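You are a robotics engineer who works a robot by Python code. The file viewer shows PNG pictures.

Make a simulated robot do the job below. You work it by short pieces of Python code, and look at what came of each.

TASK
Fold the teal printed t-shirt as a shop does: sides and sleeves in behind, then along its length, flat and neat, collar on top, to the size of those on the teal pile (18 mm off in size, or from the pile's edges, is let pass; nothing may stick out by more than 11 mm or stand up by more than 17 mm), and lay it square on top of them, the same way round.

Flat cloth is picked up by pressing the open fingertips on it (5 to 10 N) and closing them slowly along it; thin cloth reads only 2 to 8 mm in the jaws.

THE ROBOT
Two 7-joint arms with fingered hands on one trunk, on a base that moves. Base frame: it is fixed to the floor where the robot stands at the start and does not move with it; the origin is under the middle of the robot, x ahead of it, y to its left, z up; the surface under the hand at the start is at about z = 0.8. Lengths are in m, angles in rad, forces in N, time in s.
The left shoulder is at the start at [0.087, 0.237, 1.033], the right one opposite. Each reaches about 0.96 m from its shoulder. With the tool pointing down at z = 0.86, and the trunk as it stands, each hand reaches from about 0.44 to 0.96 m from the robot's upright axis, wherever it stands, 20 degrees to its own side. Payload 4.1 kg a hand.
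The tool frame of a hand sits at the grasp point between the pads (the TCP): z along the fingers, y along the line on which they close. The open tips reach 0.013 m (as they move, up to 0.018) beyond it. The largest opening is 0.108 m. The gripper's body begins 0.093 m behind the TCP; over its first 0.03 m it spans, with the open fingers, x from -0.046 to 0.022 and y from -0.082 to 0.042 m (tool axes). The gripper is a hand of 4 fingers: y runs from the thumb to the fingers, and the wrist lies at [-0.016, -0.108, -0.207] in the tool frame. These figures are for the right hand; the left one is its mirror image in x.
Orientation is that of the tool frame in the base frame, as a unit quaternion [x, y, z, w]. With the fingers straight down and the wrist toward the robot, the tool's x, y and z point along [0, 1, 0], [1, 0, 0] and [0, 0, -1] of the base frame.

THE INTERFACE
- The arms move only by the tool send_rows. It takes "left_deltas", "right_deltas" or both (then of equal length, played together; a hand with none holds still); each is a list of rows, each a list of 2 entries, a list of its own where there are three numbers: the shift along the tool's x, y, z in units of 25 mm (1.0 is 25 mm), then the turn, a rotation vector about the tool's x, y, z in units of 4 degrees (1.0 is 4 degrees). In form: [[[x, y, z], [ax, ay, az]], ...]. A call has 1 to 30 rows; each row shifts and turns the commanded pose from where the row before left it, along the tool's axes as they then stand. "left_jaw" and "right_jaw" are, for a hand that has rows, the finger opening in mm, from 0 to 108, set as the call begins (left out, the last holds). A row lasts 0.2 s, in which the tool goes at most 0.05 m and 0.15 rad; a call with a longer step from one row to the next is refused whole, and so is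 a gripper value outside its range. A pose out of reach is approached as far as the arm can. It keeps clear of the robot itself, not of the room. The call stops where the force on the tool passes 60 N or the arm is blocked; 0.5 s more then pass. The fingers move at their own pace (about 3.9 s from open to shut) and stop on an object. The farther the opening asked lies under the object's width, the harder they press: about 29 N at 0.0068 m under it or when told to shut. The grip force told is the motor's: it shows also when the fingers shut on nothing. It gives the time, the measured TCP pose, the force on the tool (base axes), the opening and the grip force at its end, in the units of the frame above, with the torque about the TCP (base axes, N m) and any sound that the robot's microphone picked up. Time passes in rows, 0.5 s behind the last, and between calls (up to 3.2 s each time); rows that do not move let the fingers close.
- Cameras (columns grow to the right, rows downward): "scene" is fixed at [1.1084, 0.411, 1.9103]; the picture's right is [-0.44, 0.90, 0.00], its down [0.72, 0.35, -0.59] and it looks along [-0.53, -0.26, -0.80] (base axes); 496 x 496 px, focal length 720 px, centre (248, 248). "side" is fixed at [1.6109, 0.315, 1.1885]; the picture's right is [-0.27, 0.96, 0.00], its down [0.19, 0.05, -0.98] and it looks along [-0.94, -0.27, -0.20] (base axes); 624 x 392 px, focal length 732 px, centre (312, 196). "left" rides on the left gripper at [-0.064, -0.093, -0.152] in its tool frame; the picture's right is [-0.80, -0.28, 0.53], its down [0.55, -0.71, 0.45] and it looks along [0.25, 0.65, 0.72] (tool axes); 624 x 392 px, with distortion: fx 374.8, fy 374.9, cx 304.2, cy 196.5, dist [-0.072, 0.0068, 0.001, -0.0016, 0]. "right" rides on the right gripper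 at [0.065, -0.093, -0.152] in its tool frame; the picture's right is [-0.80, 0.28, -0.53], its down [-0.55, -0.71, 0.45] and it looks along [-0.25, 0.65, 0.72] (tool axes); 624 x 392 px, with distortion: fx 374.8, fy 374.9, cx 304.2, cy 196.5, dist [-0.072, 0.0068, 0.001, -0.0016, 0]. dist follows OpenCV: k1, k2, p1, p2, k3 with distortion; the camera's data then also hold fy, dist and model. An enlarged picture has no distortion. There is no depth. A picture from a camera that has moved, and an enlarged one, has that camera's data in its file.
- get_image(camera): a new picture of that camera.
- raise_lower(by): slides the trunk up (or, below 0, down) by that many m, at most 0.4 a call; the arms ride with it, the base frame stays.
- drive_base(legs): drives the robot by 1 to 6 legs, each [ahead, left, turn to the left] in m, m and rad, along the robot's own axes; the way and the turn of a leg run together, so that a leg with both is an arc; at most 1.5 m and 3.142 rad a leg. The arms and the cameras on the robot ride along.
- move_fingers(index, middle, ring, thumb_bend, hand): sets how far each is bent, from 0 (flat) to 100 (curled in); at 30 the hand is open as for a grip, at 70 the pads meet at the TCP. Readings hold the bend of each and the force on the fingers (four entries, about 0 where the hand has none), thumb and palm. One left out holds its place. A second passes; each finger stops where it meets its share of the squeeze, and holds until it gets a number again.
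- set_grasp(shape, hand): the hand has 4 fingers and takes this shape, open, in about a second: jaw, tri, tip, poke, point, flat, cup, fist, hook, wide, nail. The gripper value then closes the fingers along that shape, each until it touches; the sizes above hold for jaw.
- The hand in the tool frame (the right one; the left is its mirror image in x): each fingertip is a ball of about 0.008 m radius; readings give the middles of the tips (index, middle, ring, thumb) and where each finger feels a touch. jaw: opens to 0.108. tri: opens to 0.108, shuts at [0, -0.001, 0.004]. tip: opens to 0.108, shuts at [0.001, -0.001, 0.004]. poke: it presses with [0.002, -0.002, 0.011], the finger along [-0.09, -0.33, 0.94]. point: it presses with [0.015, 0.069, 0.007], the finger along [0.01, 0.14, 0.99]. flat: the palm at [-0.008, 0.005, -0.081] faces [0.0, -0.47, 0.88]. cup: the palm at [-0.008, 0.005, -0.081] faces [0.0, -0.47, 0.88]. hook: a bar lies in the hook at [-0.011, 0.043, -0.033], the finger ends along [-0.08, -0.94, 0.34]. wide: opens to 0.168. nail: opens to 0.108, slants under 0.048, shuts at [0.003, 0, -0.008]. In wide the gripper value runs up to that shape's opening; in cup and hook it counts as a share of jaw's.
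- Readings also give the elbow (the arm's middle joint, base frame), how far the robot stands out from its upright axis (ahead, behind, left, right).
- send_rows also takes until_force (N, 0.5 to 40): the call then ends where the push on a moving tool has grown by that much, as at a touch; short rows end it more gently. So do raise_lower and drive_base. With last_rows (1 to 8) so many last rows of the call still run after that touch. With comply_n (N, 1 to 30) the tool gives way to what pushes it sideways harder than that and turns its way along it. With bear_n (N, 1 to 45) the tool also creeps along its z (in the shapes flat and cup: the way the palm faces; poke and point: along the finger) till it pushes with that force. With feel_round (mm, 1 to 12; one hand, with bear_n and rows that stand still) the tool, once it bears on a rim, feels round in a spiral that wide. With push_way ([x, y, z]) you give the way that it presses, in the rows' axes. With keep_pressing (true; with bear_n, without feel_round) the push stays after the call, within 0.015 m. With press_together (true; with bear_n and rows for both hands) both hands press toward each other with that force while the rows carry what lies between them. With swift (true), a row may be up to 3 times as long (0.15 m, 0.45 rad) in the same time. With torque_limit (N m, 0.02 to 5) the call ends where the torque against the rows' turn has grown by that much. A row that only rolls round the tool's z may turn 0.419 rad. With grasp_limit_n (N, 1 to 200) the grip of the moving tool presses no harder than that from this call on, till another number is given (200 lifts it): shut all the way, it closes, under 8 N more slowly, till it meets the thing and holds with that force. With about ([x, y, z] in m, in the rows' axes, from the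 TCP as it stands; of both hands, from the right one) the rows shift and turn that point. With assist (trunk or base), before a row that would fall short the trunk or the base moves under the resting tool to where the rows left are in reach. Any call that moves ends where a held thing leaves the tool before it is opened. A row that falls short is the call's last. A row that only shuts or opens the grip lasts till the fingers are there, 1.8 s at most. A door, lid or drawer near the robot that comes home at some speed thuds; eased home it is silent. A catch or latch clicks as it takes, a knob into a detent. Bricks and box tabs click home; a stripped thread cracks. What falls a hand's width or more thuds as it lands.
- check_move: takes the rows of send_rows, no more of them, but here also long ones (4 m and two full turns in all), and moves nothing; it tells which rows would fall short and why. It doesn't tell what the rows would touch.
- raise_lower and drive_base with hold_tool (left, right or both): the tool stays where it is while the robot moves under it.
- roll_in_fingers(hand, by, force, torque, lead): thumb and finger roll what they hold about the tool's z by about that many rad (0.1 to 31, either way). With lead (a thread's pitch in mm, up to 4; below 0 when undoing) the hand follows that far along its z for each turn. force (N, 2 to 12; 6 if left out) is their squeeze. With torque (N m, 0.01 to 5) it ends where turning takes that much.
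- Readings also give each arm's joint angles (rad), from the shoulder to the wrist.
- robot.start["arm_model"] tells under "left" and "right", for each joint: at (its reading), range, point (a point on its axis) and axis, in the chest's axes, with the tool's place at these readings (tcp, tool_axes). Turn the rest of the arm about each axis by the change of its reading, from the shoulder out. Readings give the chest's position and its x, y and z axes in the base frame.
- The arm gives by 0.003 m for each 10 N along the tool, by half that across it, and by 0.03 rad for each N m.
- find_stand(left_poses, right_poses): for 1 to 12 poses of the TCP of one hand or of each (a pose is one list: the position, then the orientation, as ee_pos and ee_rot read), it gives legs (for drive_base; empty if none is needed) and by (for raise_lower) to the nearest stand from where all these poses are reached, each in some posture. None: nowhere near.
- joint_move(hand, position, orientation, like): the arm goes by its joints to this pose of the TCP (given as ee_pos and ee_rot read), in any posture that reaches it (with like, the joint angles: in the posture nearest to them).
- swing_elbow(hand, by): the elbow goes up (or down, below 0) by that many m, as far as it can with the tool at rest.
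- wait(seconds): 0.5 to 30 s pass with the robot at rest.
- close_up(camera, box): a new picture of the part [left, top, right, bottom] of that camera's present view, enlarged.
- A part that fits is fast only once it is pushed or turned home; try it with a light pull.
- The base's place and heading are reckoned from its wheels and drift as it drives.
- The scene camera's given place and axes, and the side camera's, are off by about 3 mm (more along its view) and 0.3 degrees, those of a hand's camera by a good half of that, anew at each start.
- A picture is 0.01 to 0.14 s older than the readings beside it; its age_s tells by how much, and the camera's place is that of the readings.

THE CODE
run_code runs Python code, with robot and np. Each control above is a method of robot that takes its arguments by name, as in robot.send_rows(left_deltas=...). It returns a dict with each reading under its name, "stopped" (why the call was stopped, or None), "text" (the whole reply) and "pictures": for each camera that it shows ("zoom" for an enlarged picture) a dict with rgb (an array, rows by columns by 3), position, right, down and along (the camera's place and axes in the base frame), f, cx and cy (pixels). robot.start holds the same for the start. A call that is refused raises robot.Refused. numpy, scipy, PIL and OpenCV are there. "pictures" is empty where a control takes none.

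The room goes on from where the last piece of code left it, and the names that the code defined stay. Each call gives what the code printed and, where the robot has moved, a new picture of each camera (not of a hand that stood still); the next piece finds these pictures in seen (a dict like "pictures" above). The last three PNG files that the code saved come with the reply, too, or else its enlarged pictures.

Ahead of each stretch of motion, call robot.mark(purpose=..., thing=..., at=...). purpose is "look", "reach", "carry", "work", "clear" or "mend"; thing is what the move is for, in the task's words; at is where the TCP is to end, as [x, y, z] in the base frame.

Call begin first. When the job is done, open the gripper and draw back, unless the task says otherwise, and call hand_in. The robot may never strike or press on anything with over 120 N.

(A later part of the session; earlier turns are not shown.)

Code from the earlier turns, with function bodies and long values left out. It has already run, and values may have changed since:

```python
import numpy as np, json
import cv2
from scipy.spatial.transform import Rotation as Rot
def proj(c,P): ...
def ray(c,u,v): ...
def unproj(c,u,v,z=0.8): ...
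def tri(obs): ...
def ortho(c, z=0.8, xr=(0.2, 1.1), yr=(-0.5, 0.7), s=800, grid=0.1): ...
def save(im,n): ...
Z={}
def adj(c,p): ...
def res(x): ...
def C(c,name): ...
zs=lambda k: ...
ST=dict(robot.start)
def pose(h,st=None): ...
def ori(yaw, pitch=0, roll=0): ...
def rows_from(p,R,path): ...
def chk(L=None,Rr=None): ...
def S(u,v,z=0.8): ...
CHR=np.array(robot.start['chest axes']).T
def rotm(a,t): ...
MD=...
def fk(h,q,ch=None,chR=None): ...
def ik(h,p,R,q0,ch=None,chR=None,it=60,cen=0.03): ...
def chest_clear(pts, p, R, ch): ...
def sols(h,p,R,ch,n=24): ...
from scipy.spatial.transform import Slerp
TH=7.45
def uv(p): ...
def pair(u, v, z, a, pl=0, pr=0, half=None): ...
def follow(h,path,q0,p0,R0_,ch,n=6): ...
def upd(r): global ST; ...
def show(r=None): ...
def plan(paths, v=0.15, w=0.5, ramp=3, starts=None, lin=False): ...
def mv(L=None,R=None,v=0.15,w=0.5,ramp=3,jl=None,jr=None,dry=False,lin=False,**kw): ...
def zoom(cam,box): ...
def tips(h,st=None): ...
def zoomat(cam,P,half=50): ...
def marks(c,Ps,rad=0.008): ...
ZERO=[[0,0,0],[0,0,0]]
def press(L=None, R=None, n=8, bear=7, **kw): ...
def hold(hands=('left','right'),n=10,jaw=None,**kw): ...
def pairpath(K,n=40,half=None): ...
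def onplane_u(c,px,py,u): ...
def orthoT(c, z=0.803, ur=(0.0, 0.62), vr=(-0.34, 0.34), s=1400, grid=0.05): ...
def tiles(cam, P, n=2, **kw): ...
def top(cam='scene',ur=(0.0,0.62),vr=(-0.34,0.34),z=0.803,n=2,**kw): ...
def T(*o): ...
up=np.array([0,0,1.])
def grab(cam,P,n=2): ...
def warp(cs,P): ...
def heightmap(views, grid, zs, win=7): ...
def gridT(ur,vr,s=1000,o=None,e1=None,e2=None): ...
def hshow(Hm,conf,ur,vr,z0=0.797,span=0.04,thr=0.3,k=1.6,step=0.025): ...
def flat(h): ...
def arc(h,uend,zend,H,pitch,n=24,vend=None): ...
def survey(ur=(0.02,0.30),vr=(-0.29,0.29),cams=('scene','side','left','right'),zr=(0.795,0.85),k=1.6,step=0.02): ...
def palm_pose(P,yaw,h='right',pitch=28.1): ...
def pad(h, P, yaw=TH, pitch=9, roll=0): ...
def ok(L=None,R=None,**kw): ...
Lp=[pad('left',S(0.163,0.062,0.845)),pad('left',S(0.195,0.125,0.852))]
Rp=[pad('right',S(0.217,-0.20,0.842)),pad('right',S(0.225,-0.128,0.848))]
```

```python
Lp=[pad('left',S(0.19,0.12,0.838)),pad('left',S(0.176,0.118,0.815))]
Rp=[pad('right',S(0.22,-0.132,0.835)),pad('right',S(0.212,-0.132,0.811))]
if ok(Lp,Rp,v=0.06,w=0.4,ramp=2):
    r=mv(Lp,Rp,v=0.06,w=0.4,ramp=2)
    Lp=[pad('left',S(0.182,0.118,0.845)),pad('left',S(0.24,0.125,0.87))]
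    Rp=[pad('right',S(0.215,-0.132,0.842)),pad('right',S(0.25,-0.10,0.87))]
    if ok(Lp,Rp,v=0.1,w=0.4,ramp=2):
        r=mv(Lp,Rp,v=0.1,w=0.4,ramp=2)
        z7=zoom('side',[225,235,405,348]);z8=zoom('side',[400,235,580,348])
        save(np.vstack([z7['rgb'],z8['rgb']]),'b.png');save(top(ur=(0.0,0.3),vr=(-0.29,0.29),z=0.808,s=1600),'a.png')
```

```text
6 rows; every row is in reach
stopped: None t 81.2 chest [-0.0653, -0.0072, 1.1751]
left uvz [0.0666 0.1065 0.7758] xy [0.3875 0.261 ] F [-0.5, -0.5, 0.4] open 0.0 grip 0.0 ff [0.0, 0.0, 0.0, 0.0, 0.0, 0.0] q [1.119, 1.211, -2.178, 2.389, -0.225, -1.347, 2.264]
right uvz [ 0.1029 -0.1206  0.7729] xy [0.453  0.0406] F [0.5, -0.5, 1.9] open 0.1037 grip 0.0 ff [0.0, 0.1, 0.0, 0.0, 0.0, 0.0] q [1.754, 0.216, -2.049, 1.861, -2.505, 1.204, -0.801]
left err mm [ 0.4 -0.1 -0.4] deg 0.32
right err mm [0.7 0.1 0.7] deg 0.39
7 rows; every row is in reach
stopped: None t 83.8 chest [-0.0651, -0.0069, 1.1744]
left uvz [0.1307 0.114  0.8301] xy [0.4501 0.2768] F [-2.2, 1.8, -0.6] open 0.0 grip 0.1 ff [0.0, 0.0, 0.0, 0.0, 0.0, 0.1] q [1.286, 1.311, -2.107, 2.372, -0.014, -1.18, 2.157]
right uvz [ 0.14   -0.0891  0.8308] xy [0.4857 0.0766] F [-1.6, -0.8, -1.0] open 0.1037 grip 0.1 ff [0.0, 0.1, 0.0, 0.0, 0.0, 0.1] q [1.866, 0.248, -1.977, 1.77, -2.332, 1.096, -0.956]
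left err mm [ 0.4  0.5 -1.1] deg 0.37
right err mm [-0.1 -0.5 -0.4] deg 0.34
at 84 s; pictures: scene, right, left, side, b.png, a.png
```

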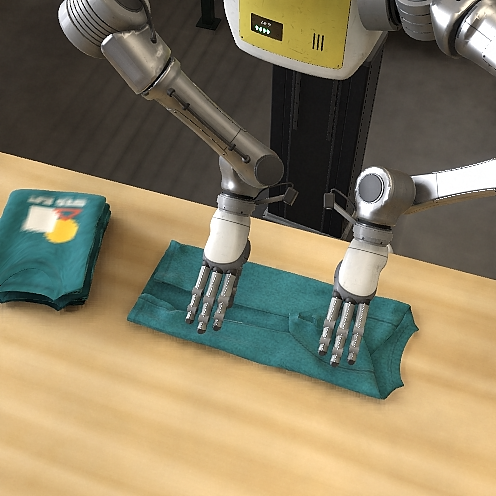

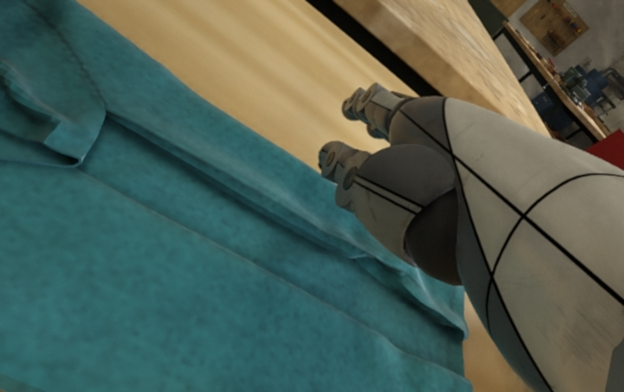

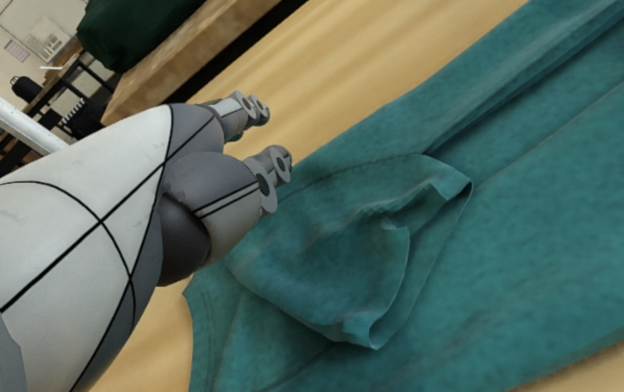

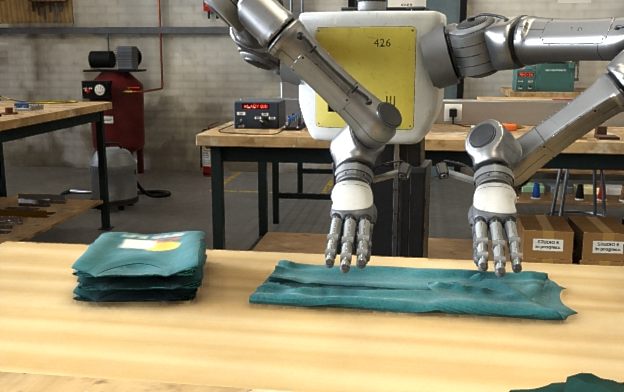

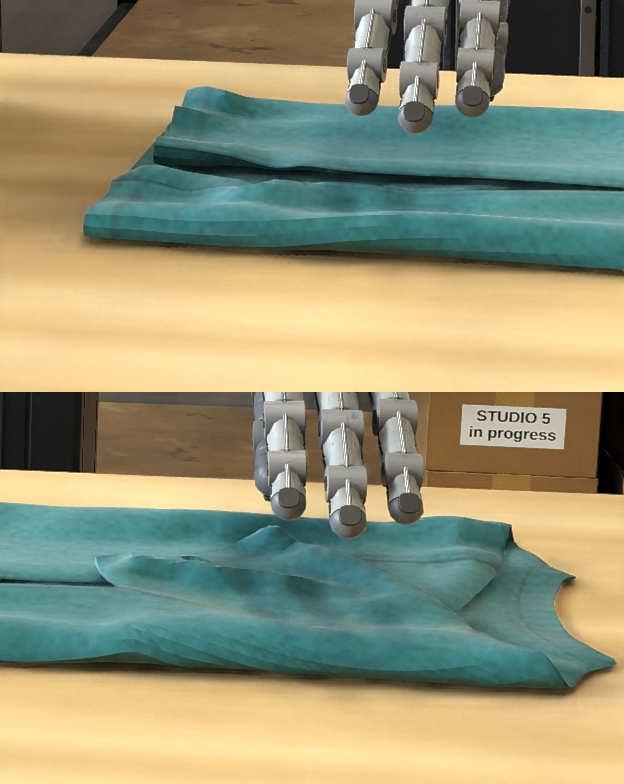

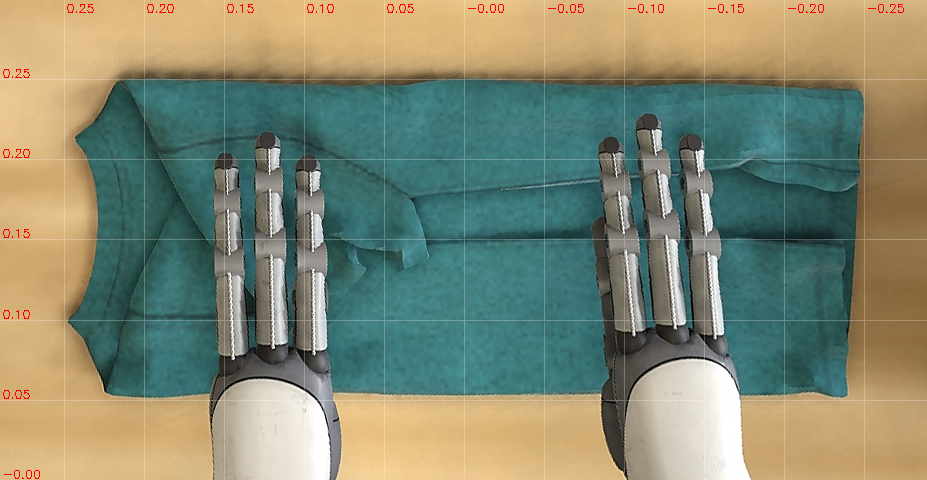

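```python
A=Z['pile_r1'];B=Z['pile_l1'];F=Z['pile_full']
def big(c,box,k=3):
    im=c['rgb'][box[1]:box[3],box[0]:box[2]].astype(float);im=255*(im/255)**0.6
    im=cv2.resize(np.uint8(im),None,fx=k,fy=k,interpolation=cv2.INTER_CUBIC)
    for x in range((box[0]//20+1)*20,box[2],20): cv2.line(im,((x-box[0])*k,0),((x-box[0])*k,8),(255,0,0),1);cv2.putText(im,str(x),((x-box[0])*k-10,20),0,0.35,(255,0,0),1)
    for y in range((box[1]//20+1)*20,box[3],20): cv2.line(im,(0,(y-box[1])*k),(8,(y-box[1])*k),(255,0,0),1);cv2.putText(im,str(y),(10,(y-box[1])*k+4),0,0.35,(255,0,0),1)
    return im
ph=np.radians(20);e1=np.array([np.cos(ph),np.sin(ph),0]);e2=np.array([-np.sin(ph),np.cos(ph),0]);PO=np.array([0.445,-0.315,0])
def pl_(P): d=np.asarray(P)-PO;return np.round([d@e1,d@e2,P[2]],4)
def TP(*o):
    P,e=tri(o);return pl_(P),e
print('tip top',TP((zs('s_pileR'),299,235),(zs('c_pile1'),203,360),(B,226,465-388)))
print('tip mid',TP((zs('s_pileR'),324,296),(zs('c_pile1'),247,401),(B,265,527-388)))
print('tip bot',TP((zs('s_pileR'),294,355),(zs('c_pile1'),227,426),(B,265,561-388),(A,78,108)))
print('tipR mid',TP((zs('s_pileL'),253,302),(B,63,449-388)))
print('tipR bot',TP((zs('s_pileL'),226,356),(B,82,470-388)))
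print('hem corner top',TP((zs('s_pileR'),433,222),(zs('c_pile1'),366,314),(B,384,453-388)))
print('fold corner top',TP((zs('s_pileR'),472,35),(zs('c_pile2'),362,104),(A,545,258)))
def orthoP(c,z,ar=(-0.04,0.28),br=(-0.14,0.14),s=1800):
    g=gridT(ar,br,s,PO,e1,e2)+[0,0,z];im,_=warp(c if isinstance(c,list) else [c],g);im=np.uint8(255*(np.clip(im,0,255)/255)**0.75).copy();ov=im.copy();H,W=im.shape[:2]
    for a in np.arange(np.ceil(ar[0]/.02)*.02,ar[1],0.02):
        r=int((ar[1]-a)*s);cv2.line(ov,(0,r),(W,r),(255,255,255),1)
        for I in(im,ov):cv2.putText(I,'%d'%round(a*1000),(2,r-2),0,0.38,(255,0,0),1)
    for b in np.arange(np.ceil(br[0]/.02)*.02,br[1],0.02):
        k=int((br[1]-b)*s);cv2.line(ov,(k,0),(k,H),(255,255,255),1)
        for I in(im,ov):cv2.putText(I,'%d'%round(b*1000),(k+2,12),0,0.38,(255,0,0),1)
    return cv2.addWeighted(im,0.75,ov,0.25,0)
save(np.hstack([orthoP(F,0.848),orthoP(A,0.848)]),'a.png')
```

```text
tip top (array([0.2342, 0.0526, 0.8463]), [array([-0.8,  0.7]), array([2.1, 1.4]), array([-0.5, -2.5])])
tip mid (array([0.234 , 0.0605, 0.8247]), [array([1.1, 1.4]), array([0.2, 1.3]), array([-0.5, -3. ])])
tip bot (array([0.221 , 0.048 , 0.7897]), [array([ 1.8, 30.3]), array([14.8, -2.7]), array([33.1,  5.4]), array([  7.7, -43.5])])
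tipR mid (array([ 0.2351, -0.0446,  0.8258]), [array([0.9, 1. ]), array([-0.7, -1.1])])
tipR bot (array([ 0.227 , -0.0564,  0.8049]), [array([0.4, 0.1]), array([-0.2, -0.2])])
hem corner top (array([0.2128, 0.0946, 0.8433]), [array([-0.5, -0.1]), array([-0.2,  3.9]), array([ 2.5, -4.2])])
fold corner top (array([0.0009, 0.0927, 0.8563]), [array([-2.3, -5.4]), array([-1.7, -1.2]), array([-4. ,  4.5])])
at 84 s; pictures: a.png
```

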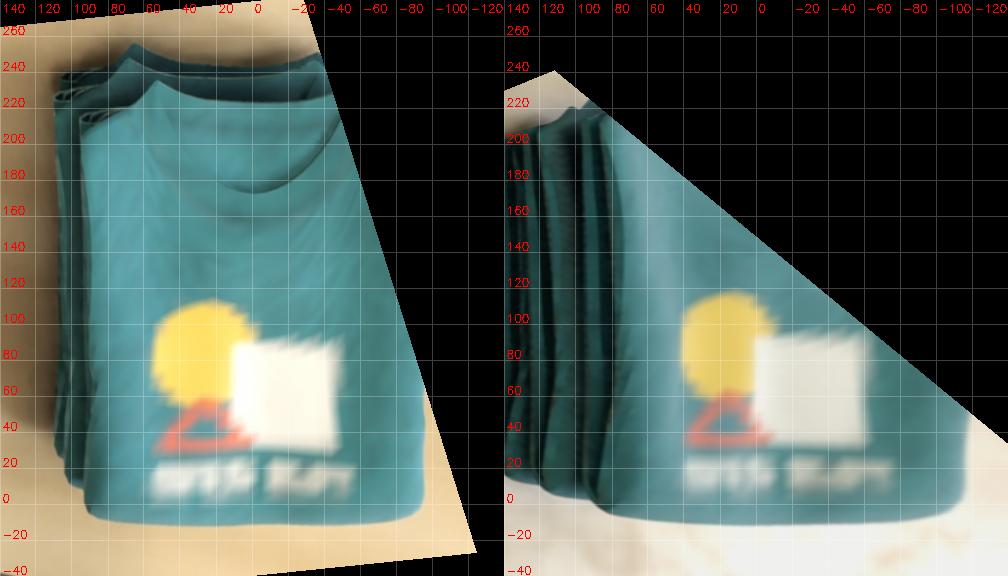

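```python
def chest(bx,by,hd,z): return np.array([bx+0.004,by+0.002,z]),Rot.from_euler('z',hd,degrees=True).as_matrix()@CHR
def follow2(h,path,q0,p0,R0_,base,n=6,verbose=True):
    ch,chR=chest(*base);q=np.array(q0);p,R=p0,R0_;worst=9
    for (a,B) in path:
        sl=Slerp([0,1],Rot.concatenate([R,B]));em=0
        for t in np.linspace(0,1,n+1)[1:]:
            q,e,er,pts=ik(h,p+(a-p)*t,sl(t),q,ch,chR,it=18);em=max(em,e+0.25*er)
        lo,hi=MD[h]['rng'].T;mar=np.minimum(q-lo,hi-q)
        if verbose: print('  ',np.round(q,2),'err %.3f'%em,'mar %.2f j%d'%(mar.min(),mar.argmin()+1),'el',np.round(pts[3],2),'wr',np.round(pts[5],2),'clr %.2f'%chest_clear(pts,a,B,ch))
        p,R=a,B
    return q,p,R
def toe(h,yaw,pitch,t=20): return ori(yaw,pitch)*Rot.from_euler('y',t if h=='right' else -t,degrees=True)
print(toe('right',0,90).apply([0,0,1]),toe('left',0,90).apply([0,0,1]))
base=(-0.17,0.12,0,1.175)
for h,u,yaw,pe in(('left',0.225,TH-90,35),('right',0.08,TH+90,-30)):
    print(h);ch,_=chest(*base);p0,R_=pose(h);p0=p0+[base[0]+0.07,base[1]+0.01,0]
    path=[(S(u,-0.24,0.90),ori(yaw)),(S(u,-0.24,0.813),ori(yaw)),(S(u,-0.15,0.97),ori(yaw,pe*.2)),(S(u,0,1.02),ori(yaw,pe*.5)),(S(u,0.14,0.96),ori(yaw,pe*.8)),(S(u,0.21,0.85),ori(yaw,pe)),(S(u,0.25,0.93),ori(yaw,pe*.5))]
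    sg=1 if h=='left' else -1
    path+=[(S(-0.08,-0.02+sg*0.1,0.90),toe(h,TH,45)),(S(-0.13,-0.02+sg*0.09,0.80),toe(h,TH,75)),(S(-0.078,-0.02+sg*0.07,0.80),toe(h,TH,75)),(S(0.0,-0.02+sg*0.07,1.0),toe(h,TH,30)),(S(0.1,-0.02+sg*0.07,1.15),toe(h,TH,0))]
    q,p,R=follow2(h,path,ST[h+'_joint angles'],p0,R_,base)
```

```text
[ 0.9397  0.342  -0.    ] [ 0.9397 -0.342  -0.    ]
left
   [ 1.57 -0.13 -0.91  0.22  1.68 -1.11 -0.95] err 0.019 mar 0.19 j4 el [0.26 0.17 1.16] wr [0.58 0.05 1.1 ] clr 0.12
   [ 1.43 -0.17 -0.93  0.22  1.64 -1.01 -1.01] err 0.037 mar 0.19 j4 el [0.25 0.17 1.11] wr [0.56 0.06 1.01] clr 0.11
   [ 1.34  0.32 -0.86  1.06  1.6  -1.15 -0.6 ] err 0.019 mar 0.73 j2 el [0.3  0.36 1.12] wr [0.58 0.16 1.16] clr 0.17
   [ 1.14  0.65 -0.64  1.4   1.76 -1.21 -0.66] err 0.000 mar 0.80 j6 el [0.26 0.5  1.1 ] wr [0.55 0.34 1.18] clr 0.21
   [ 0.86  0.76 -0.36  1.35  1.93 -1.32 -0.99] err 0.000 mar 0.69 j6 el [0.2  0.57 1.03] wr [0.53 0.51 1.09] clr 0.22
   [ 0.74  0.67 -0.19  1.03  1.94 -1.48 -1.36] err 0.000 mar 0.52 j6 el [0.18 0.56 0.99] wr [0.52 0.59 0.96] clr 0.21
   [ 0.83  0.86 -0.34  1.27  1.87 -1.49 -1.08] err 0.000 mar 0.52 j6 el [0.18 0.6  1.05] wr [0.52 0.59 1.09] clr 0.24
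   [-0.59 -0.06 -0.69  2.45 -0.59 -0.52  0.44] err 0.006 mar 0.06 j4 el [-0.29  0.3   0.84] wr [0.03 0.27 0.96] clr 0.02
   [-0.76 -0.12 -0.52  1.9  -0.27  0.7   0.  ] err 0.000 mar 0.28 j2 el [-0.33  0.28  0.88] wr [-0.02  0.26  0.74] clr 0.01
   [-0.57 -0.01 -0.62  1.93  0.14  0.56 -0.35] err 0.000 mar 0.39 j2 el [-0.28  0.32  0.84] wr [0.03 0.24 0.74] clr 0.05
   [ 0.17 -0.14 -0.59  2.51 -0.46 -1.56  0.48] err 0.009 mar 0.00 j4 el [-0.01  0.28  0.81] wr [0.13 0.25 1.11] clr 0.04
   [ 1.09  0.59 -0.42  2.22  0.89 -2.01  1.46] err 0.158 mar 0.00 j6 el [0.26 0.49 1.07] wr [0.31 0.28 1.34] clr 0.20
right
   [ 1.99  0.71 -2.57  1.43 -2.81 -0.84 -2.  ] err 0.001 mar 0.00 j3 el [ 0.26 -0.2   1.36] wr [ 0.48 -0.19  1.11] clr 0.18
   [ 1.82  0.63 -2.56  1.33 -2.75 -0.8  -2.12] err 0.001 mar 0.01 j3 el [ 0.28 -0.2   1.29] wr [ 0.48 -0.19  1.02] clr 0.19
   [ 2.22  0.55 -2.57  1.53 -2.79 -0.77 -1.79] err 0.002 mar 0.00 j3 el [ 0.23 -0.12  1.43] wr [ 0.46 -0.07  1.19] clr 0.14
   [ 2.43  0.19 -2.56  1.42 -2.69 -0.82 -1.5 ] err 0.002 mar 0.01 j3 el [0.18 0.03 1.45] wr [0.44 0.11 1.25] clr 0.08
   [ 2.39 -0.2  -2.53  1.08 -2.75 -0.88 -1.16] err 0.000 mar 0.03 j3 el [0.16 0.15 1.36] wr [0.41 0.28 1.19] clr 0.04
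   [ 2.09 -0.4  -2.57  0.63 -2.86 -0.99 -0.91] err 0.078 mar 0.00 j2 el [0.18 0.17 1.24] wr [0.43 0.36 1.11] clr 0.05
   [ 2.26 -0.33 -2.47  0.79 -2.76 -0.88 -1.06] err 0.051 mar 0.07 j2 el [0.16 0.17 1.3 ] wr [0.4  0.36 1.16] clr 0.04
   [-0.26  0.49 -0.22  2.48 -2.86  0.6  -2.73] err 0.032 mar 0.00 j5 el [-0.17 -0.29  0.84] wr [ 0.07 -0.1   0.96] clr 0.08
   [-0.42  0.48 -0.44  1.92 -2.86 -0.63 -3.  ] err 0.024 mar 0.00 j5 el [-0.24 -0.28  0.85] wr [ 0.02 -0.09  0.75] clr 0.17
   [-0.31  0.4  -0.45  1.86 -2.86 -0.56 -3.  ] err 0.028 mar 0.00 j5 el [-0.19 -0.25  0.83] wr [ 0.07 -0.07  0.75] clr 0.16
   [ 0.42  0.51 -0.23  2.47 -2.72  1.41 -2.4 ] err 0.013 mar 0.05 j4 el [ 0.09 -0.29  0.88] wr [ 0.17 -0.05  1.11] clr 0.13
   [ 1.4   0.93 -0.79  1.74 -1.82  1.37 -2.07] err 0.000 mar 0.63 j6 el [ 0.24 -0.32  1.22] wr [ 0.35 -0.03  1.34] clr 0.24
at 84 s; pictures: none, as the robot has not moved
```

```python
def spin(t,z=(0.813,0.811),y0=(-50,-35),s=0.115):
    phi=90*t;cu=0.153+(0.275-0.153)*(1-(1-t)**1.5);cv=0.0-0.12*t**1.5
    d=np.array([-np.sin(np.radians(phi)),np.cos(np.radians(phi))]);out=[]
    for h,sg,zz,y in(('left',1,z[0],y0[0]),('right',-1,z[1],y0[1])):
        a=np.radians(y+phi);c=np.array([cu,cv])+sg*s*d+0.022*np.array([np.cos(a),np.sin(a)])
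        out.append(pad(h,S(c[0],c[1],zz),yaw=TH+y+phi))
    return out
for y0 in((-50,-35),(-60,-20)):
    hov=spin(0,(0.85,0.85),y0);P=[hov]+[spin(t,y0=y0) for t in np.linspace(0,1,7)]
    print(y0);print(chk([p[0] for p in P],[p[1] for p in P]))
    for i,h in enumerate(('left','right')):
        print(h);follow2(h,[p[i] for p in P][1::2],ST[h+'_joint angles'],*pose(h),(-0.07,-0.01,0,1.175))
```

```text
(-50, -35)
every row is in reach
left fingertips at the last pose, as now bent (base frame): [[0.533, 0.04, 0.817], [0.524, 0.064, 0.814], [0.499, 0.074, 0.817], [0.5, 0.001, 0.813]]
right fingertips at the last pose, as now bent (base frame): [[0.722, 0.1, 0.815], [0.747, 0.099, 0.811], [0.765, 0.08, 0.815], [0.697, 0.055, 0.81]]
left
   [ 0.48  1.53 -1.31  1.96 -0.58  0.02  1.72] err 0.000 mar 0.55 j4 el [0.09 0.6  1.15] wr [0.31 0.44 0.96] clr 0.31
   [ 0.56  1.33 -1.49  2.33 -0.24 -0.94  1.67] err 0.000 mar 0.18 j4 el [0.13 0.58 1.09] wr [0.25 0.3  0.96] clr 0.19
   [ 0.45  0.61 -1.23  2.24 -0.19 -1.85  1.61] err 0.000 mar 0.16 j6 el [0.18 0.41 0.89] wr [0.27 0.1  0.96] clr 0.12
   [ 0.32 -0.29 -0.74  1.5  -0.84 -1.9   1.42] err 0.000 mar 0.11 j6 el [0.12 0.09 0.84] wr [ 0.35 -0.12  0.96] clr 0.03
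right
   [ 1.73 -0.06 -1.93  1.45 -2.02  1.48 -0.65] err 0.000 mar 0.34 j2 el [ 0.37 -0.07  1.19] wr [0.3  0.15 0.96] clr 0.12
   [ 1.7   0.21 -1.99  1.55 -2.38  1.08 -1.02] err 0.000 mar 0.48 j5 el [ 0.4  -0.17  1.22] wr [0.39 0.05 0.96] clr 0.15
   [ 1.52  0.47 -1.85  1.33 -2.38  0.47 -1.83] err 0.000 mar 0.48 j5 el [ 0.4  -0.28  1.18] wr [ 0.51 -0.06  0.96] clr 0.18
   [ 1.65  0.22 -2.44  0.79 -2.5  -0.49 -1.58] err 0.000 mar 0.13 j3 el [ 0.4  -0.19  1.19] wr [ 0.64 -0.13  0.96] clr 0.16
(-60, -20)
every row is in reach
left fingertips at the last pose, as now bent (base frame): [[0.532, 0.036, 0.817], [0.527, 0.061, 0.814], [0.503, 0.075, 0.817], [0.492, 0.004, 0.813]]
right fingertips at the last pose, as now bent (base frame): [[0.717, 0.095, 0.816], [0.742, 0.101, 0.811], [0.764, 0.087, 0.815], [0.704, 0.046, 0.81]]
left
   [ 0.46  1.5  -1.21  1.84 -0.56  0.26  1.59] err 0.000 mar 0.67 j4 el [0.09 0.6  1.14] wr [0.34 0.46 0.96] clr 0.31
   [ 0.65  1.42 -1.58  2.26 -0.31 -0.67  1.67] err 0.000 mar 0.25 j4 el [0.13 0.59 1.13] wr [0.27 0.33 0.96] clr 0.22
   [ 0.52  0.78 -1.34  2.32 -0.14 -1.67  1.64] err 0.000 mar 0.20 j4 el [0.19 0.46 0.93] wr [0.26 0.13 0.96] clr 0.13
   [ 0.34 -0.11 -0.9   1.68 -0.65 -1.94  1.4 ] err 0.000 mar 0.07 j6 el [0.14 0.15 0.82] wr [ 0.33 -0.09  0.96] clr 0.05
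right
   [ 1.74  0.03 -1.96  1.67 -2.2   1.41 -0.68] err 0.000 mar 0.43 j2 el [ 0.38 -0.1   1.21] wr [0.28 0.1  0.96] clr 0.13
   [ 1.65  0.36 -1.96  1.67 -2.58  0.93 -1.18] err 0.000 mar 0.29 j5 el [ 0.41 -0.23  1.21] wr [ 0.4  -0.01  0.96] clr 0.17
   [ 1.68  0.39 -2.25  1.18 -2.05 -0.04 -2.05] err 0.000 mar 0.32 j3 el [ 0.4  -0.25  1.22] wr [ 0.55 -0.1   0.96] clr 0.17
   [ 1.41  0.07 -2.31  0.12 -2.86 -1.02 -1.49] err 0.005 mar 0.00 j5 el [ 0.38 -0.16  1.08] wr [ 0.69 -0.14  0.96] clr 0.14
at 84 s; pictures: scene, side
```

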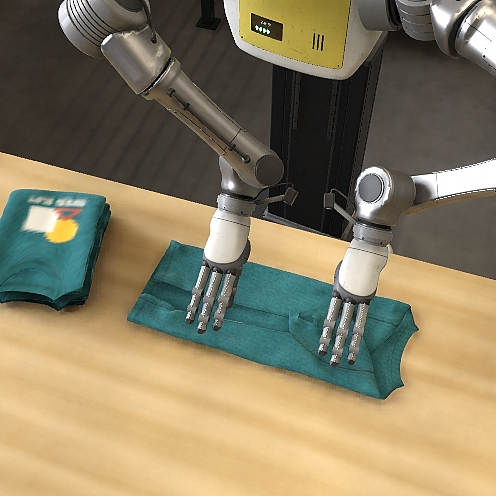

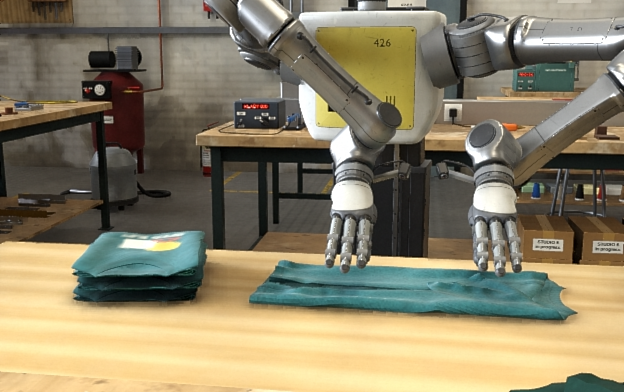

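```python
def spin(t,z=(0.815,0.812),y0=(-62,-38),s=0.115):
    phi=90*t;cu=0.153+(0.275-0.153)*(1-(1-t)**1.5);cv=0.0-0.09*t**1.5
    d=np.array([-np.sin(np.radians(phi)),np.cos(np.radians(phi))]);out=[]
    for h,sg,zz,y in(('left',1,z[0],y0[0]),('right',-1,z[1],y0[1])):
        a=np.radians(y+phi);c=np.array([cu,cv])+sg*s*d+0.022*np.array([np.cos(a),np.sin(a)])
        out.append(pad(h,S(c[0],c[1],zz),yaw=TH+y+phi))
    return out
P=[spin(0,(0.85,0.845))]+[spin(t) for t in np.linspace(0,1,9)]
c=chk([p[0] for p in P],[p[1] for p in P]);print(c)
if 'every row' in c:
    robot.mark(purpose='reach',thing='teal t-shirt, flat hands on the strip to turn it',at=list(map(float,P[1][0][0])))
    r=mv([P[0][0],P[1][0]],[P[0][1],P[1][1]],v=0.12,w=0.6,ramp=3)
    for h in('left','right'): print(np.array([uv(p) for p in tips(h)]),ST[h+'_elbow'])
```

```text
every row is in reach
left fingertips at the last pose, as now bent (base frame): [[0.527, 0.065, 0.819], [0.523, 0.091, 0.816], [0.5, 0.105, 0.819], [0.487, 0.034, 0.815]]
right fingertips at the last pose, as now bent (base frame): [[0.719, 0.13, 0.816], [0.744, 0.128, 0.812], [0.761, 0.108, 0.816], [0.692, 0.087, 0.811]]
stopped: None t 87.1 chest [-0.0658, -0.006, 1.1756]
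left uvz [0.1019 0.1864 0.7766] xy [0.4122 0.3448] F [-0.3, -0.3, -0.9] open 0.1037 grip 0.0 ff [0.0, 0.0, 0.0, 0.0, 0.0, 0.0] q [0.351, 1.468, -1.03, 1.801, -0.754, 0.368, 1.735]
right uvz [ 0.0908 -0.0516  0.7736] xy [0.432  0.1074] F [-1.3, 0.2, 3.0] open 0.1037 grip 0.0 ff [0.0, 0.0, 0.1, 0.0, 0.0, 0.0] q [1.625, -0.028, -1.815, 1.435, -2.114, 1.621, -0.684]
left err mm [ 0.3 -0.8  0.4] deg 0.27
right err mm [-0.1  0.4  0.4] deg 0.3
[[0.1377 0.0935 0.8186]
 [0.1628 0.0947 0.8161]
 [0.1807 0.115  0.82  ]
 [0.1121 0.1379 0.8143]] [0.083, 0.603, 1.126]
[[ 0.1752 -0.1023  0.817 ]
 [ 0.17   -0.1281  0.812 ]
 [ 0.1484 -0.1411  0.816 ]
 [ 0.1373 -0.0709  0.8125]] [0.375, -0.093, 1.164]
at 87 s; pictures: scene, right, left, side
```

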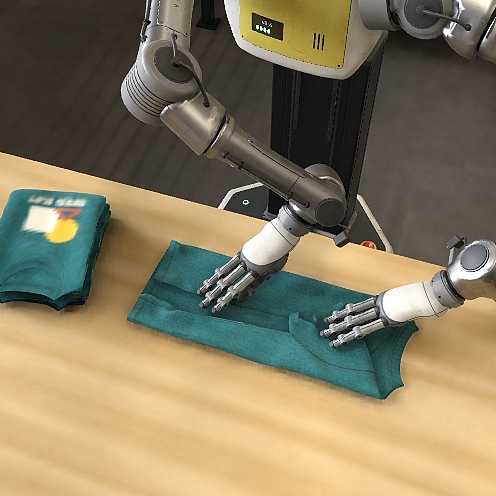

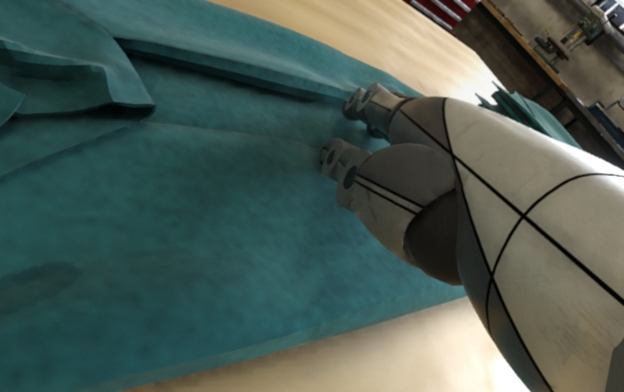

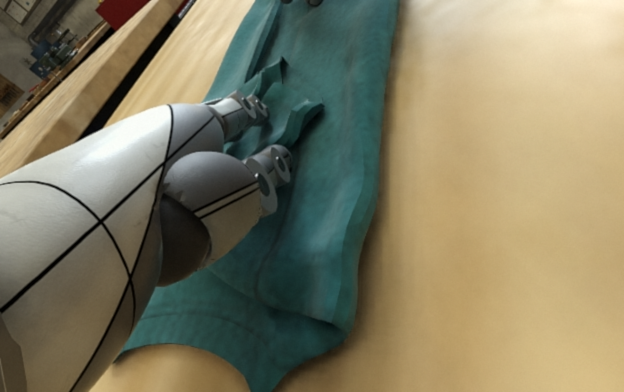

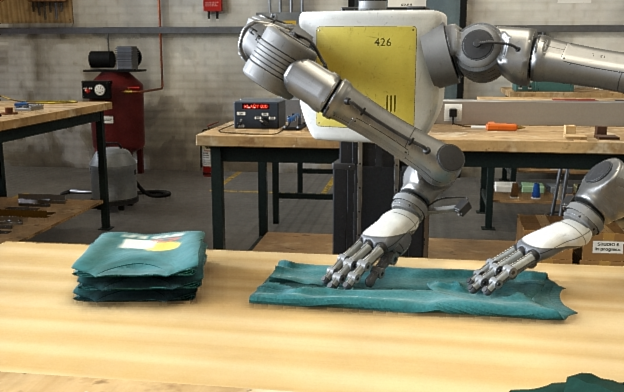

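```python
def slide(fn,t0,t1,n,pre=0,bear=5,ramp=3):
    w=np.array([min(1,(i+1)/(ramp+1),(n-i)/(ramp+1)) for i in range(n)]);ts=t0+(t1-t0)*np.cumsum(w)/w.sum()
    P=[fn(t) for t in ts];P0_=fn(t0);rows={}
    for i,h in enumerate(('left','right')):
        rows[h+'_deltas']=[ZERO]*pre+rows_from(*P0_[i],[p[i] for p in P])
    r=upd(robot.send_rows(**rows,bear_n=bear));show(r)
    for i,h in enumerate(('left','right')): print(h,'off mm',np.round((pose(h)[0]-P[-1][i][0])*1000,1),round(np.degrees((pose(h)[1].inv()*P[-1][i][1]).magnitude()),1),ST[h+'_elbow'])
    return r
robot.mark(purpose='work',thing='teal t-shirt, turn the strip on the table so the collar is toward me',at=list(map(float,spin(1)[0][0])))
r=slide(spin,0,0.33,10,pre=4)
save(top(ur=(-0.05,0.45),vr=(-0.3,0.3),z=0.808,s=1400),'a.png')
```

```text
stopped: None t 90.4 chest [-0.0681, -0.0069, 1.1755]
left uvz [0.0692 0.1226 0.7706] xy [0.388  0.2773] F [-2.3, 2.9, 9.0] open 0.0 grip 0.0 ff [0.0, 0.0, 0.1, 0.1, 0.1, 0.0] q [0.853, 1.456, -1.848, 2.189, -0.564, -0.581, 1.957]
right uvz [ 0.1765 -0.0892  0.7665] xy [0.5219 0.0812] F [-4.0, 1.0, 10.9] open 0.1037 grip 0.1 ff [0.0, 0.0, 0.1, 0.0, 0.1, 0.0] q [1.667, 0.171, -1.955, 1.538, -2.407, 1.169, -0.977]
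left off mm [-1.9  2.2 -5.6] 1.5 [0.148, 0.588, 1.162]
right off mm [-3.8  3.3 -6.7] 1.9 [0.397, -0.159, 1.199]
at 91 s; pictures: scene, right, left, side, a.png
```

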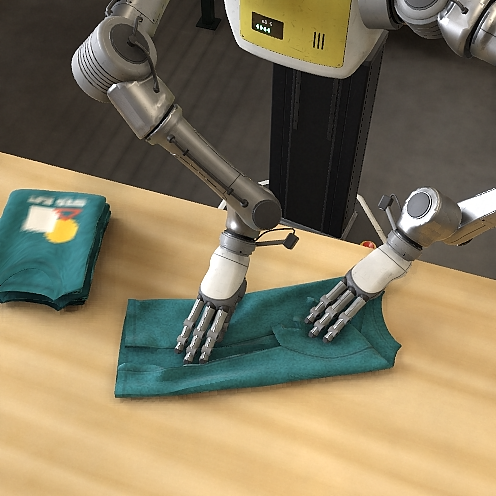

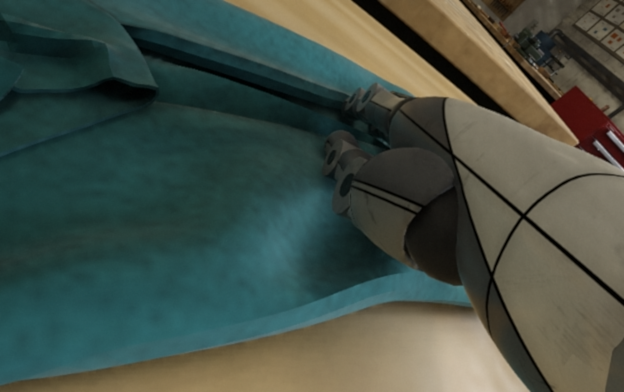

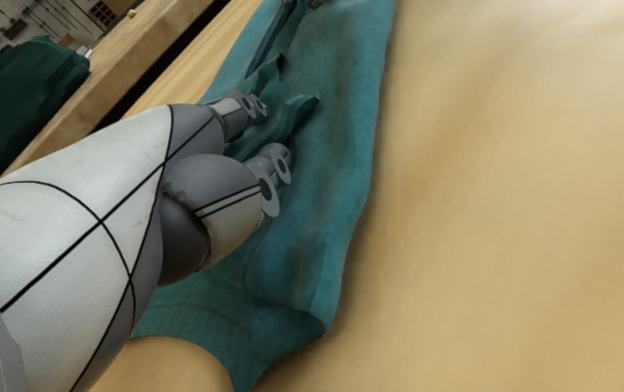

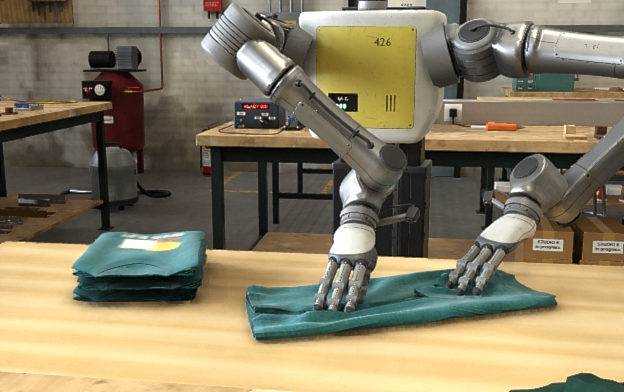

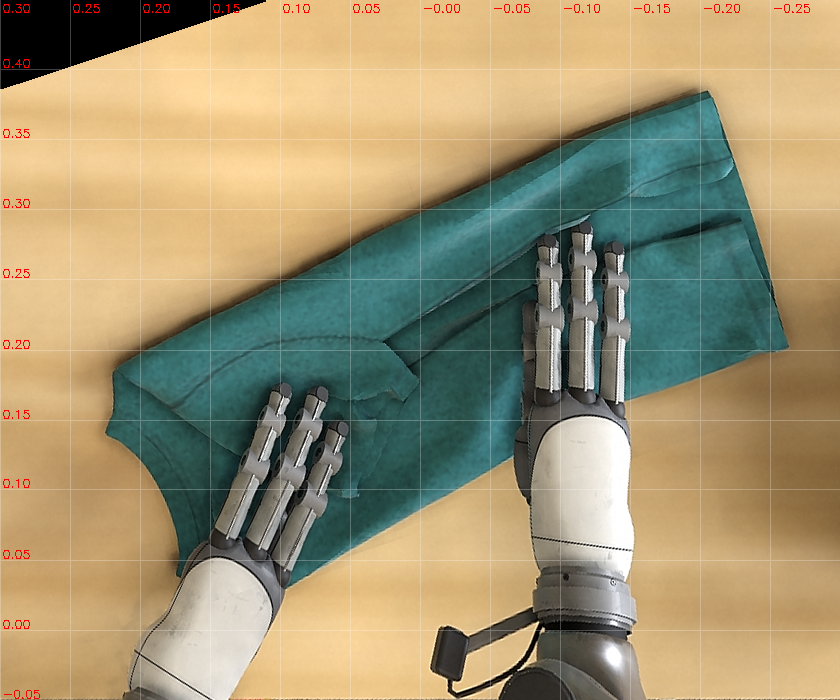

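```python
z7=zoom('side',[235,250,415,363]);z8=zoom('side',[390,240,570,353]);z9=zoom('scene',[105,265,265,425]);z10=zoom('right',[40,0,380,214])
save(np.vstack([z7['rgb'],z8['rgb']]),'a.png');save(z9['rgb'],'b.png');save(z10['rgb'],'c.png')
for h in('left','right'): print(np.array([uv(p) for p in tips(h)]))
```

```text
[[0.1458 0.0605 0.8148]
 [0.1666 0.0751 0.8119]
 [0.1733 0.1006 0.8147]
 [0.102  0.0853 0.8118]]
[[ 0.2737 -0.0906  0.8127]
 [ 0.2833 -0.1162  0.8095]
 [ 0.2701 -0.1376  0.8115]
 [ 0.227  -0.081   0.8115]]
at 91 s; pictures: a.png, b.png, c.png
```

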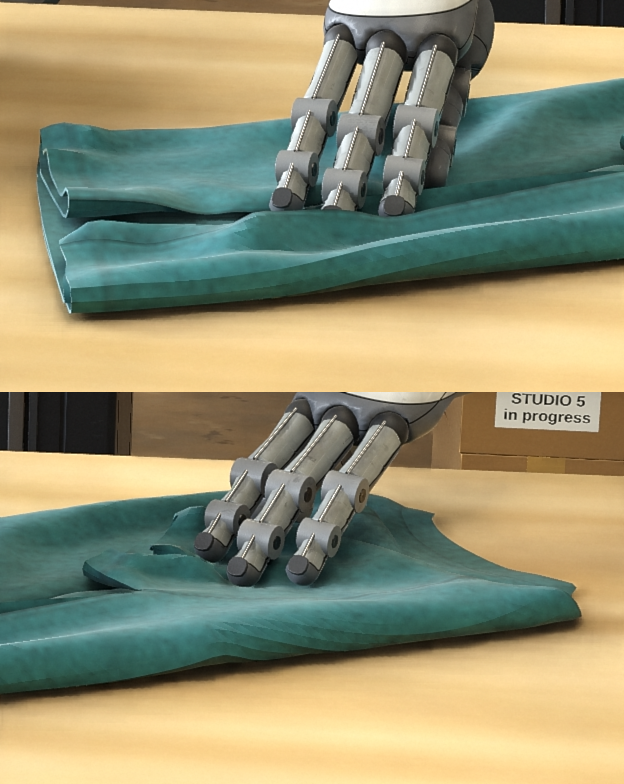

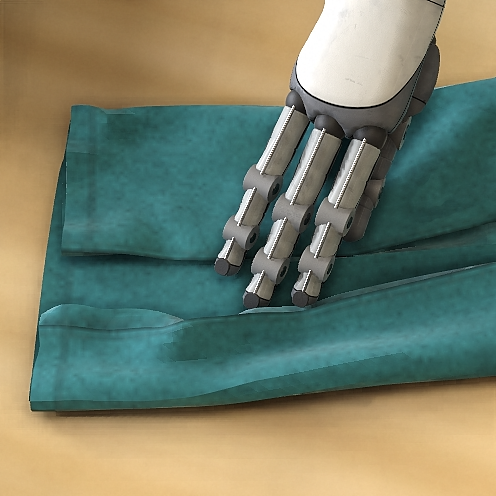

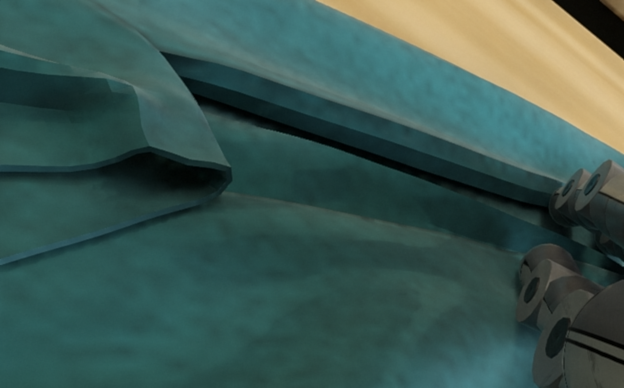

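```python
def sf(c,ang):
    a=np.radians(ang);d=np.array([-np.sin(a),np.cos(a)]);n=np.array([np.cos(a),np.sin(a)])
    return lambda s,l,z:S(*(np.array(c)+s*d+l*n),z)
F1=sf((0.192,-0.023),25.2)
pL,RL=pose('left');pR,RR=pose('right')
Lp=[(pL+0.035*up,RL),pad('left',F1(0.17,-0.03,0.875),yaw=TH-32)]
Rp=[(pR+0.035*up,RR),pad('right',F1(-0.19,0.07,0.875),yaw=TH-5)]
if ok(Lp,Rp,v=0.1,w=0.5,ramp=2):
    robot.mark(purpose='mend',thing='teal t-shirt, move the hands off the rucked middle',at=list(map(float,Lp[-1][0])))
    r=mv(Lp,Rp,v=0.1,w=0.5,ramp=2)
    z7=zoom('side',[235,250,415,363]);z8=zoom('side',[390,240,570,353])
    save(np.vstack([z7['rgb'],z8['rgb']]),'b.png');save(top(ur=(-0.05,0.45),vr=(-0.3,0.3),z=0.808,s=1400),'a.png');save(survey(ur=(-0.02,0.42)),'c.png')
```

```text
9 rows; every row is in reach
stopped: None t 92.9 chest [-0.0655, -0.0068, 1.1755]
left uvz [-0.0053  0.1654  0.8339] xy [0.3086 0.3101] F [-0.4, -1.4, -1.0] open 0.0 grip 0.1 ff [0.0, 0.0, 0.0, 0.0, 0.1, 0.0] q [0.817, 1.754, -1.883, 2.44, -0.609, -0.541, 1.885]
right uvz [ 0.2296 -0.1457  0.8292] xy [0.5819 0.0321] F [-2.0, 1.8, -0.9] open 0.1037 grip 0.0 ff [0.0, 0.0, 0.0, 0.0, 0.0, 0.0] q [1.754, 0.375, -1.946, 1.539, -2.267, 0.977, -1.227]
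left err mm [ 1.5 -1.  -2.3] deg 1.28
right err mm [ 2.  -1.3 -7. ] deg 1.6
at 93 s; pictures: scene, right, left, side, b.png, a.png, c.png
```

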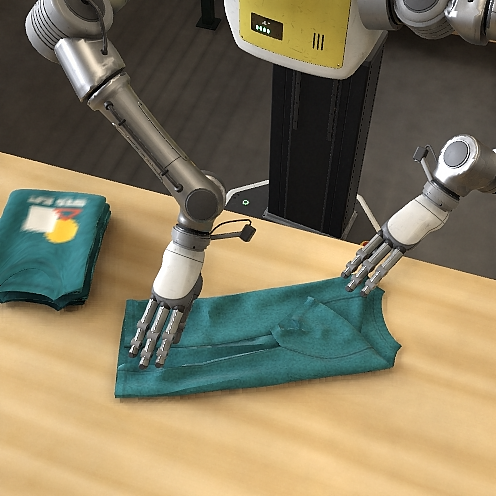

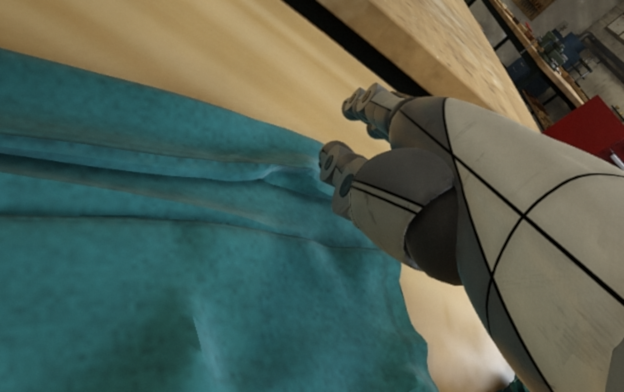

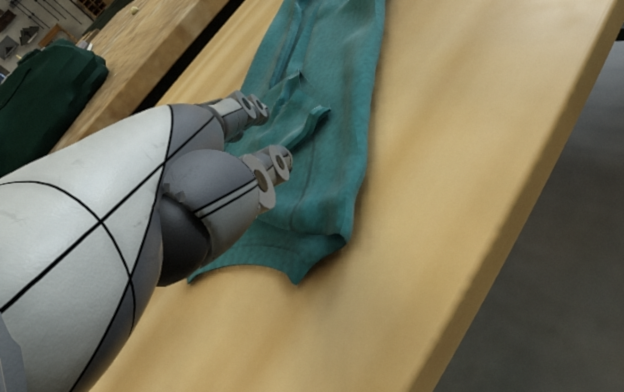

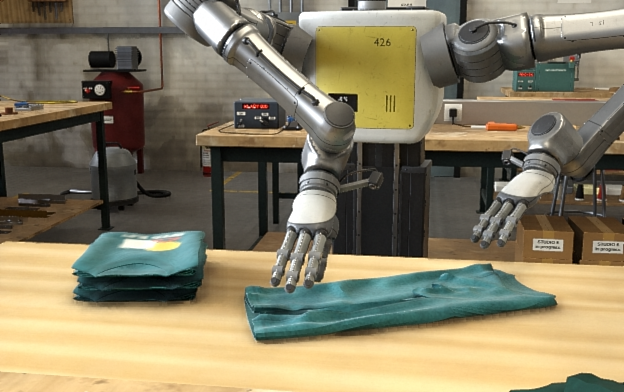

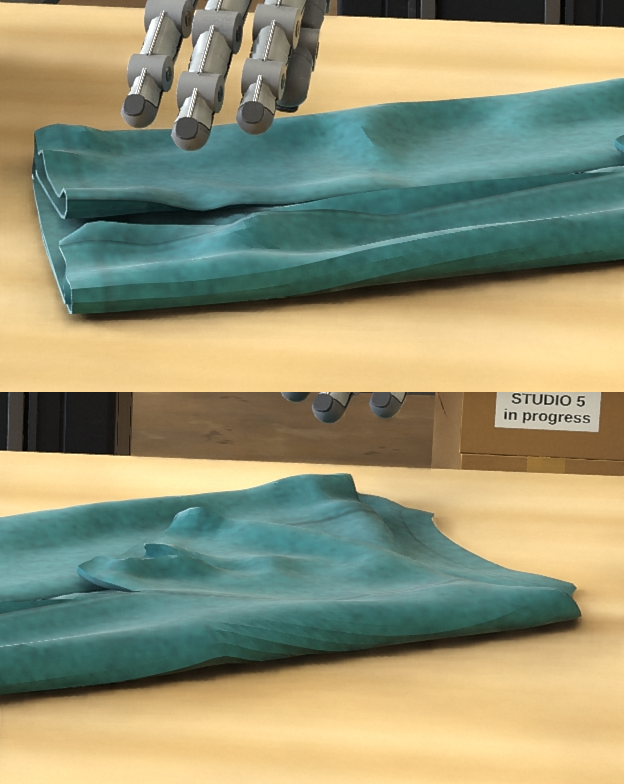

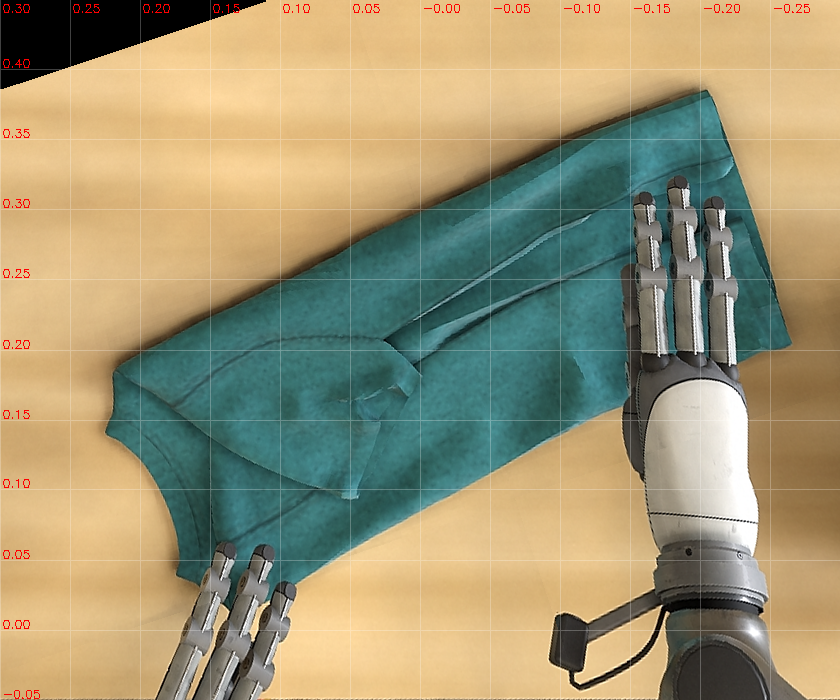

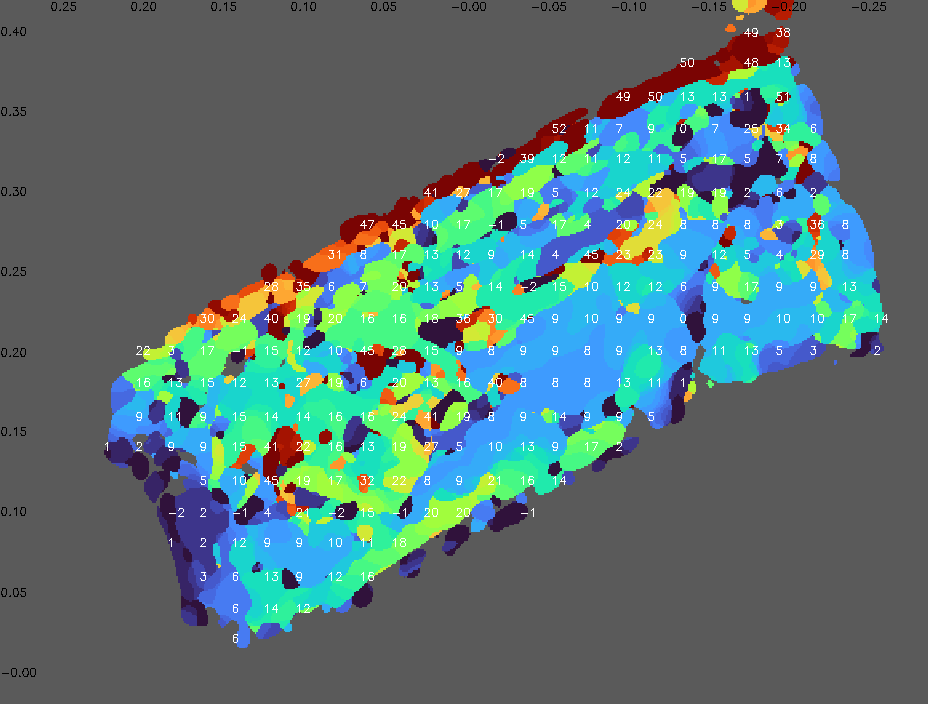

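```python
def frame(c,ang):
    a=np.radians(ang+TH);return S(c[0],c[1],0),np.array([np.cos(a),np.sin(a),0]),np.array([-np.sin(a),np.cos(a),0])
def orthoF(cs,fr,z,ar,br,s=1800,step=0.02,gam=0.8):
    g=gridT(ar,br,s,*fr)+[0,0,z];raw,okm=warp(cs,g);im=np.uint8(255*(np.clip(raw,0,255)/255)**gam).copy();ov=im.copy();H,W=im.shape[:2]
    for a in np.arange(np.ceil(ar[0]/step)*step,ar[1],step):
        r=int((ar[1]-a)*s);cv2.line(ov,(0,r),(W,r),(255,255,255),1)
        for I in(im,ov):cv2.putText(I,'%d'%round(a*1000),(2,r-2),0,0.38,(255,0,0),1)
    for b in np.arange(np.ceil(br[0]/step)*step,br[1],step):
        k=int((br[1]-b)*s);cv2.line(ov,(k,0),(k,H),(255,255,255),1)
        for I in(im,ov):cv2.putText(I,'%d'%round(b*1000),(k+2,12),0,0.38,(255,0,0),1)
    return cv2.addWeighted(im,0.8,ov,0.2,0),(raw[...,1]>raw[...,0]*1.25)&(raw[...,2]>raw[...,0]*1.2)
def view(fr,ar,br,z=0.807,cam='scene',n=2,**kw):
    o,a,b=fr;cs=grab(cam,[o+x*a+y*b+[0,0,zz] for x in ar for y in br for zz in(z-0.01,z+0.02)],n)
    return orthoF(cs,fr,z,ar,br,**kw)
fr=frame((0.192,-0.023),25.2);ar,br=(-0.13,0.13),(-0.27,0.27)
im,m=view(fr,ar,br);save(im,'a.png')
for b in np.arange(0.2,-0.25,-0.03):
    col=np.where(m[:,int((br[1]-b)*1800)])[0]
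    if len(col): print('%.2f far %.1f near %.1f w %.1f'%(b,(ar[1]-col[0]/1800)*1000,(ar[1]-(col[-1]+1)/1800)*1000,(col[-1]+1-col[0])/1.8))
```

```text
0.20 far 98.3 near -73.3 w 171.7
0.17 far 100.0 near -96.7 w 196.7
0.14 far 101.1 near -92.8 w 193.9
0.11 far 100.0 near -90.0 w 190.0
0.08 far 101.1 near -88.3 w 189.4
0.05 far 102.2 near -86.7 w 188.9
0.02 far 105.0 near -85.0 w 190.0
-0.01 far 105.0 near -82.8 w 187.8
-0.04 far 104.4 near -80.6 w 185.0
-0.07 far 103.3 near -79.4 w 182.8
-0.10 far 103.9 near -79.4 w 183.3
-0.13 far 105.0 near -13.9 w 118.9
-0.16 far 103.3 near -32.2 w 135.6
-0.19 far 102.2 near -88.3 w 190.6
-0.22 far 99.4 near -92.8 w 192.2
at 93 s; pictures: a.png
```

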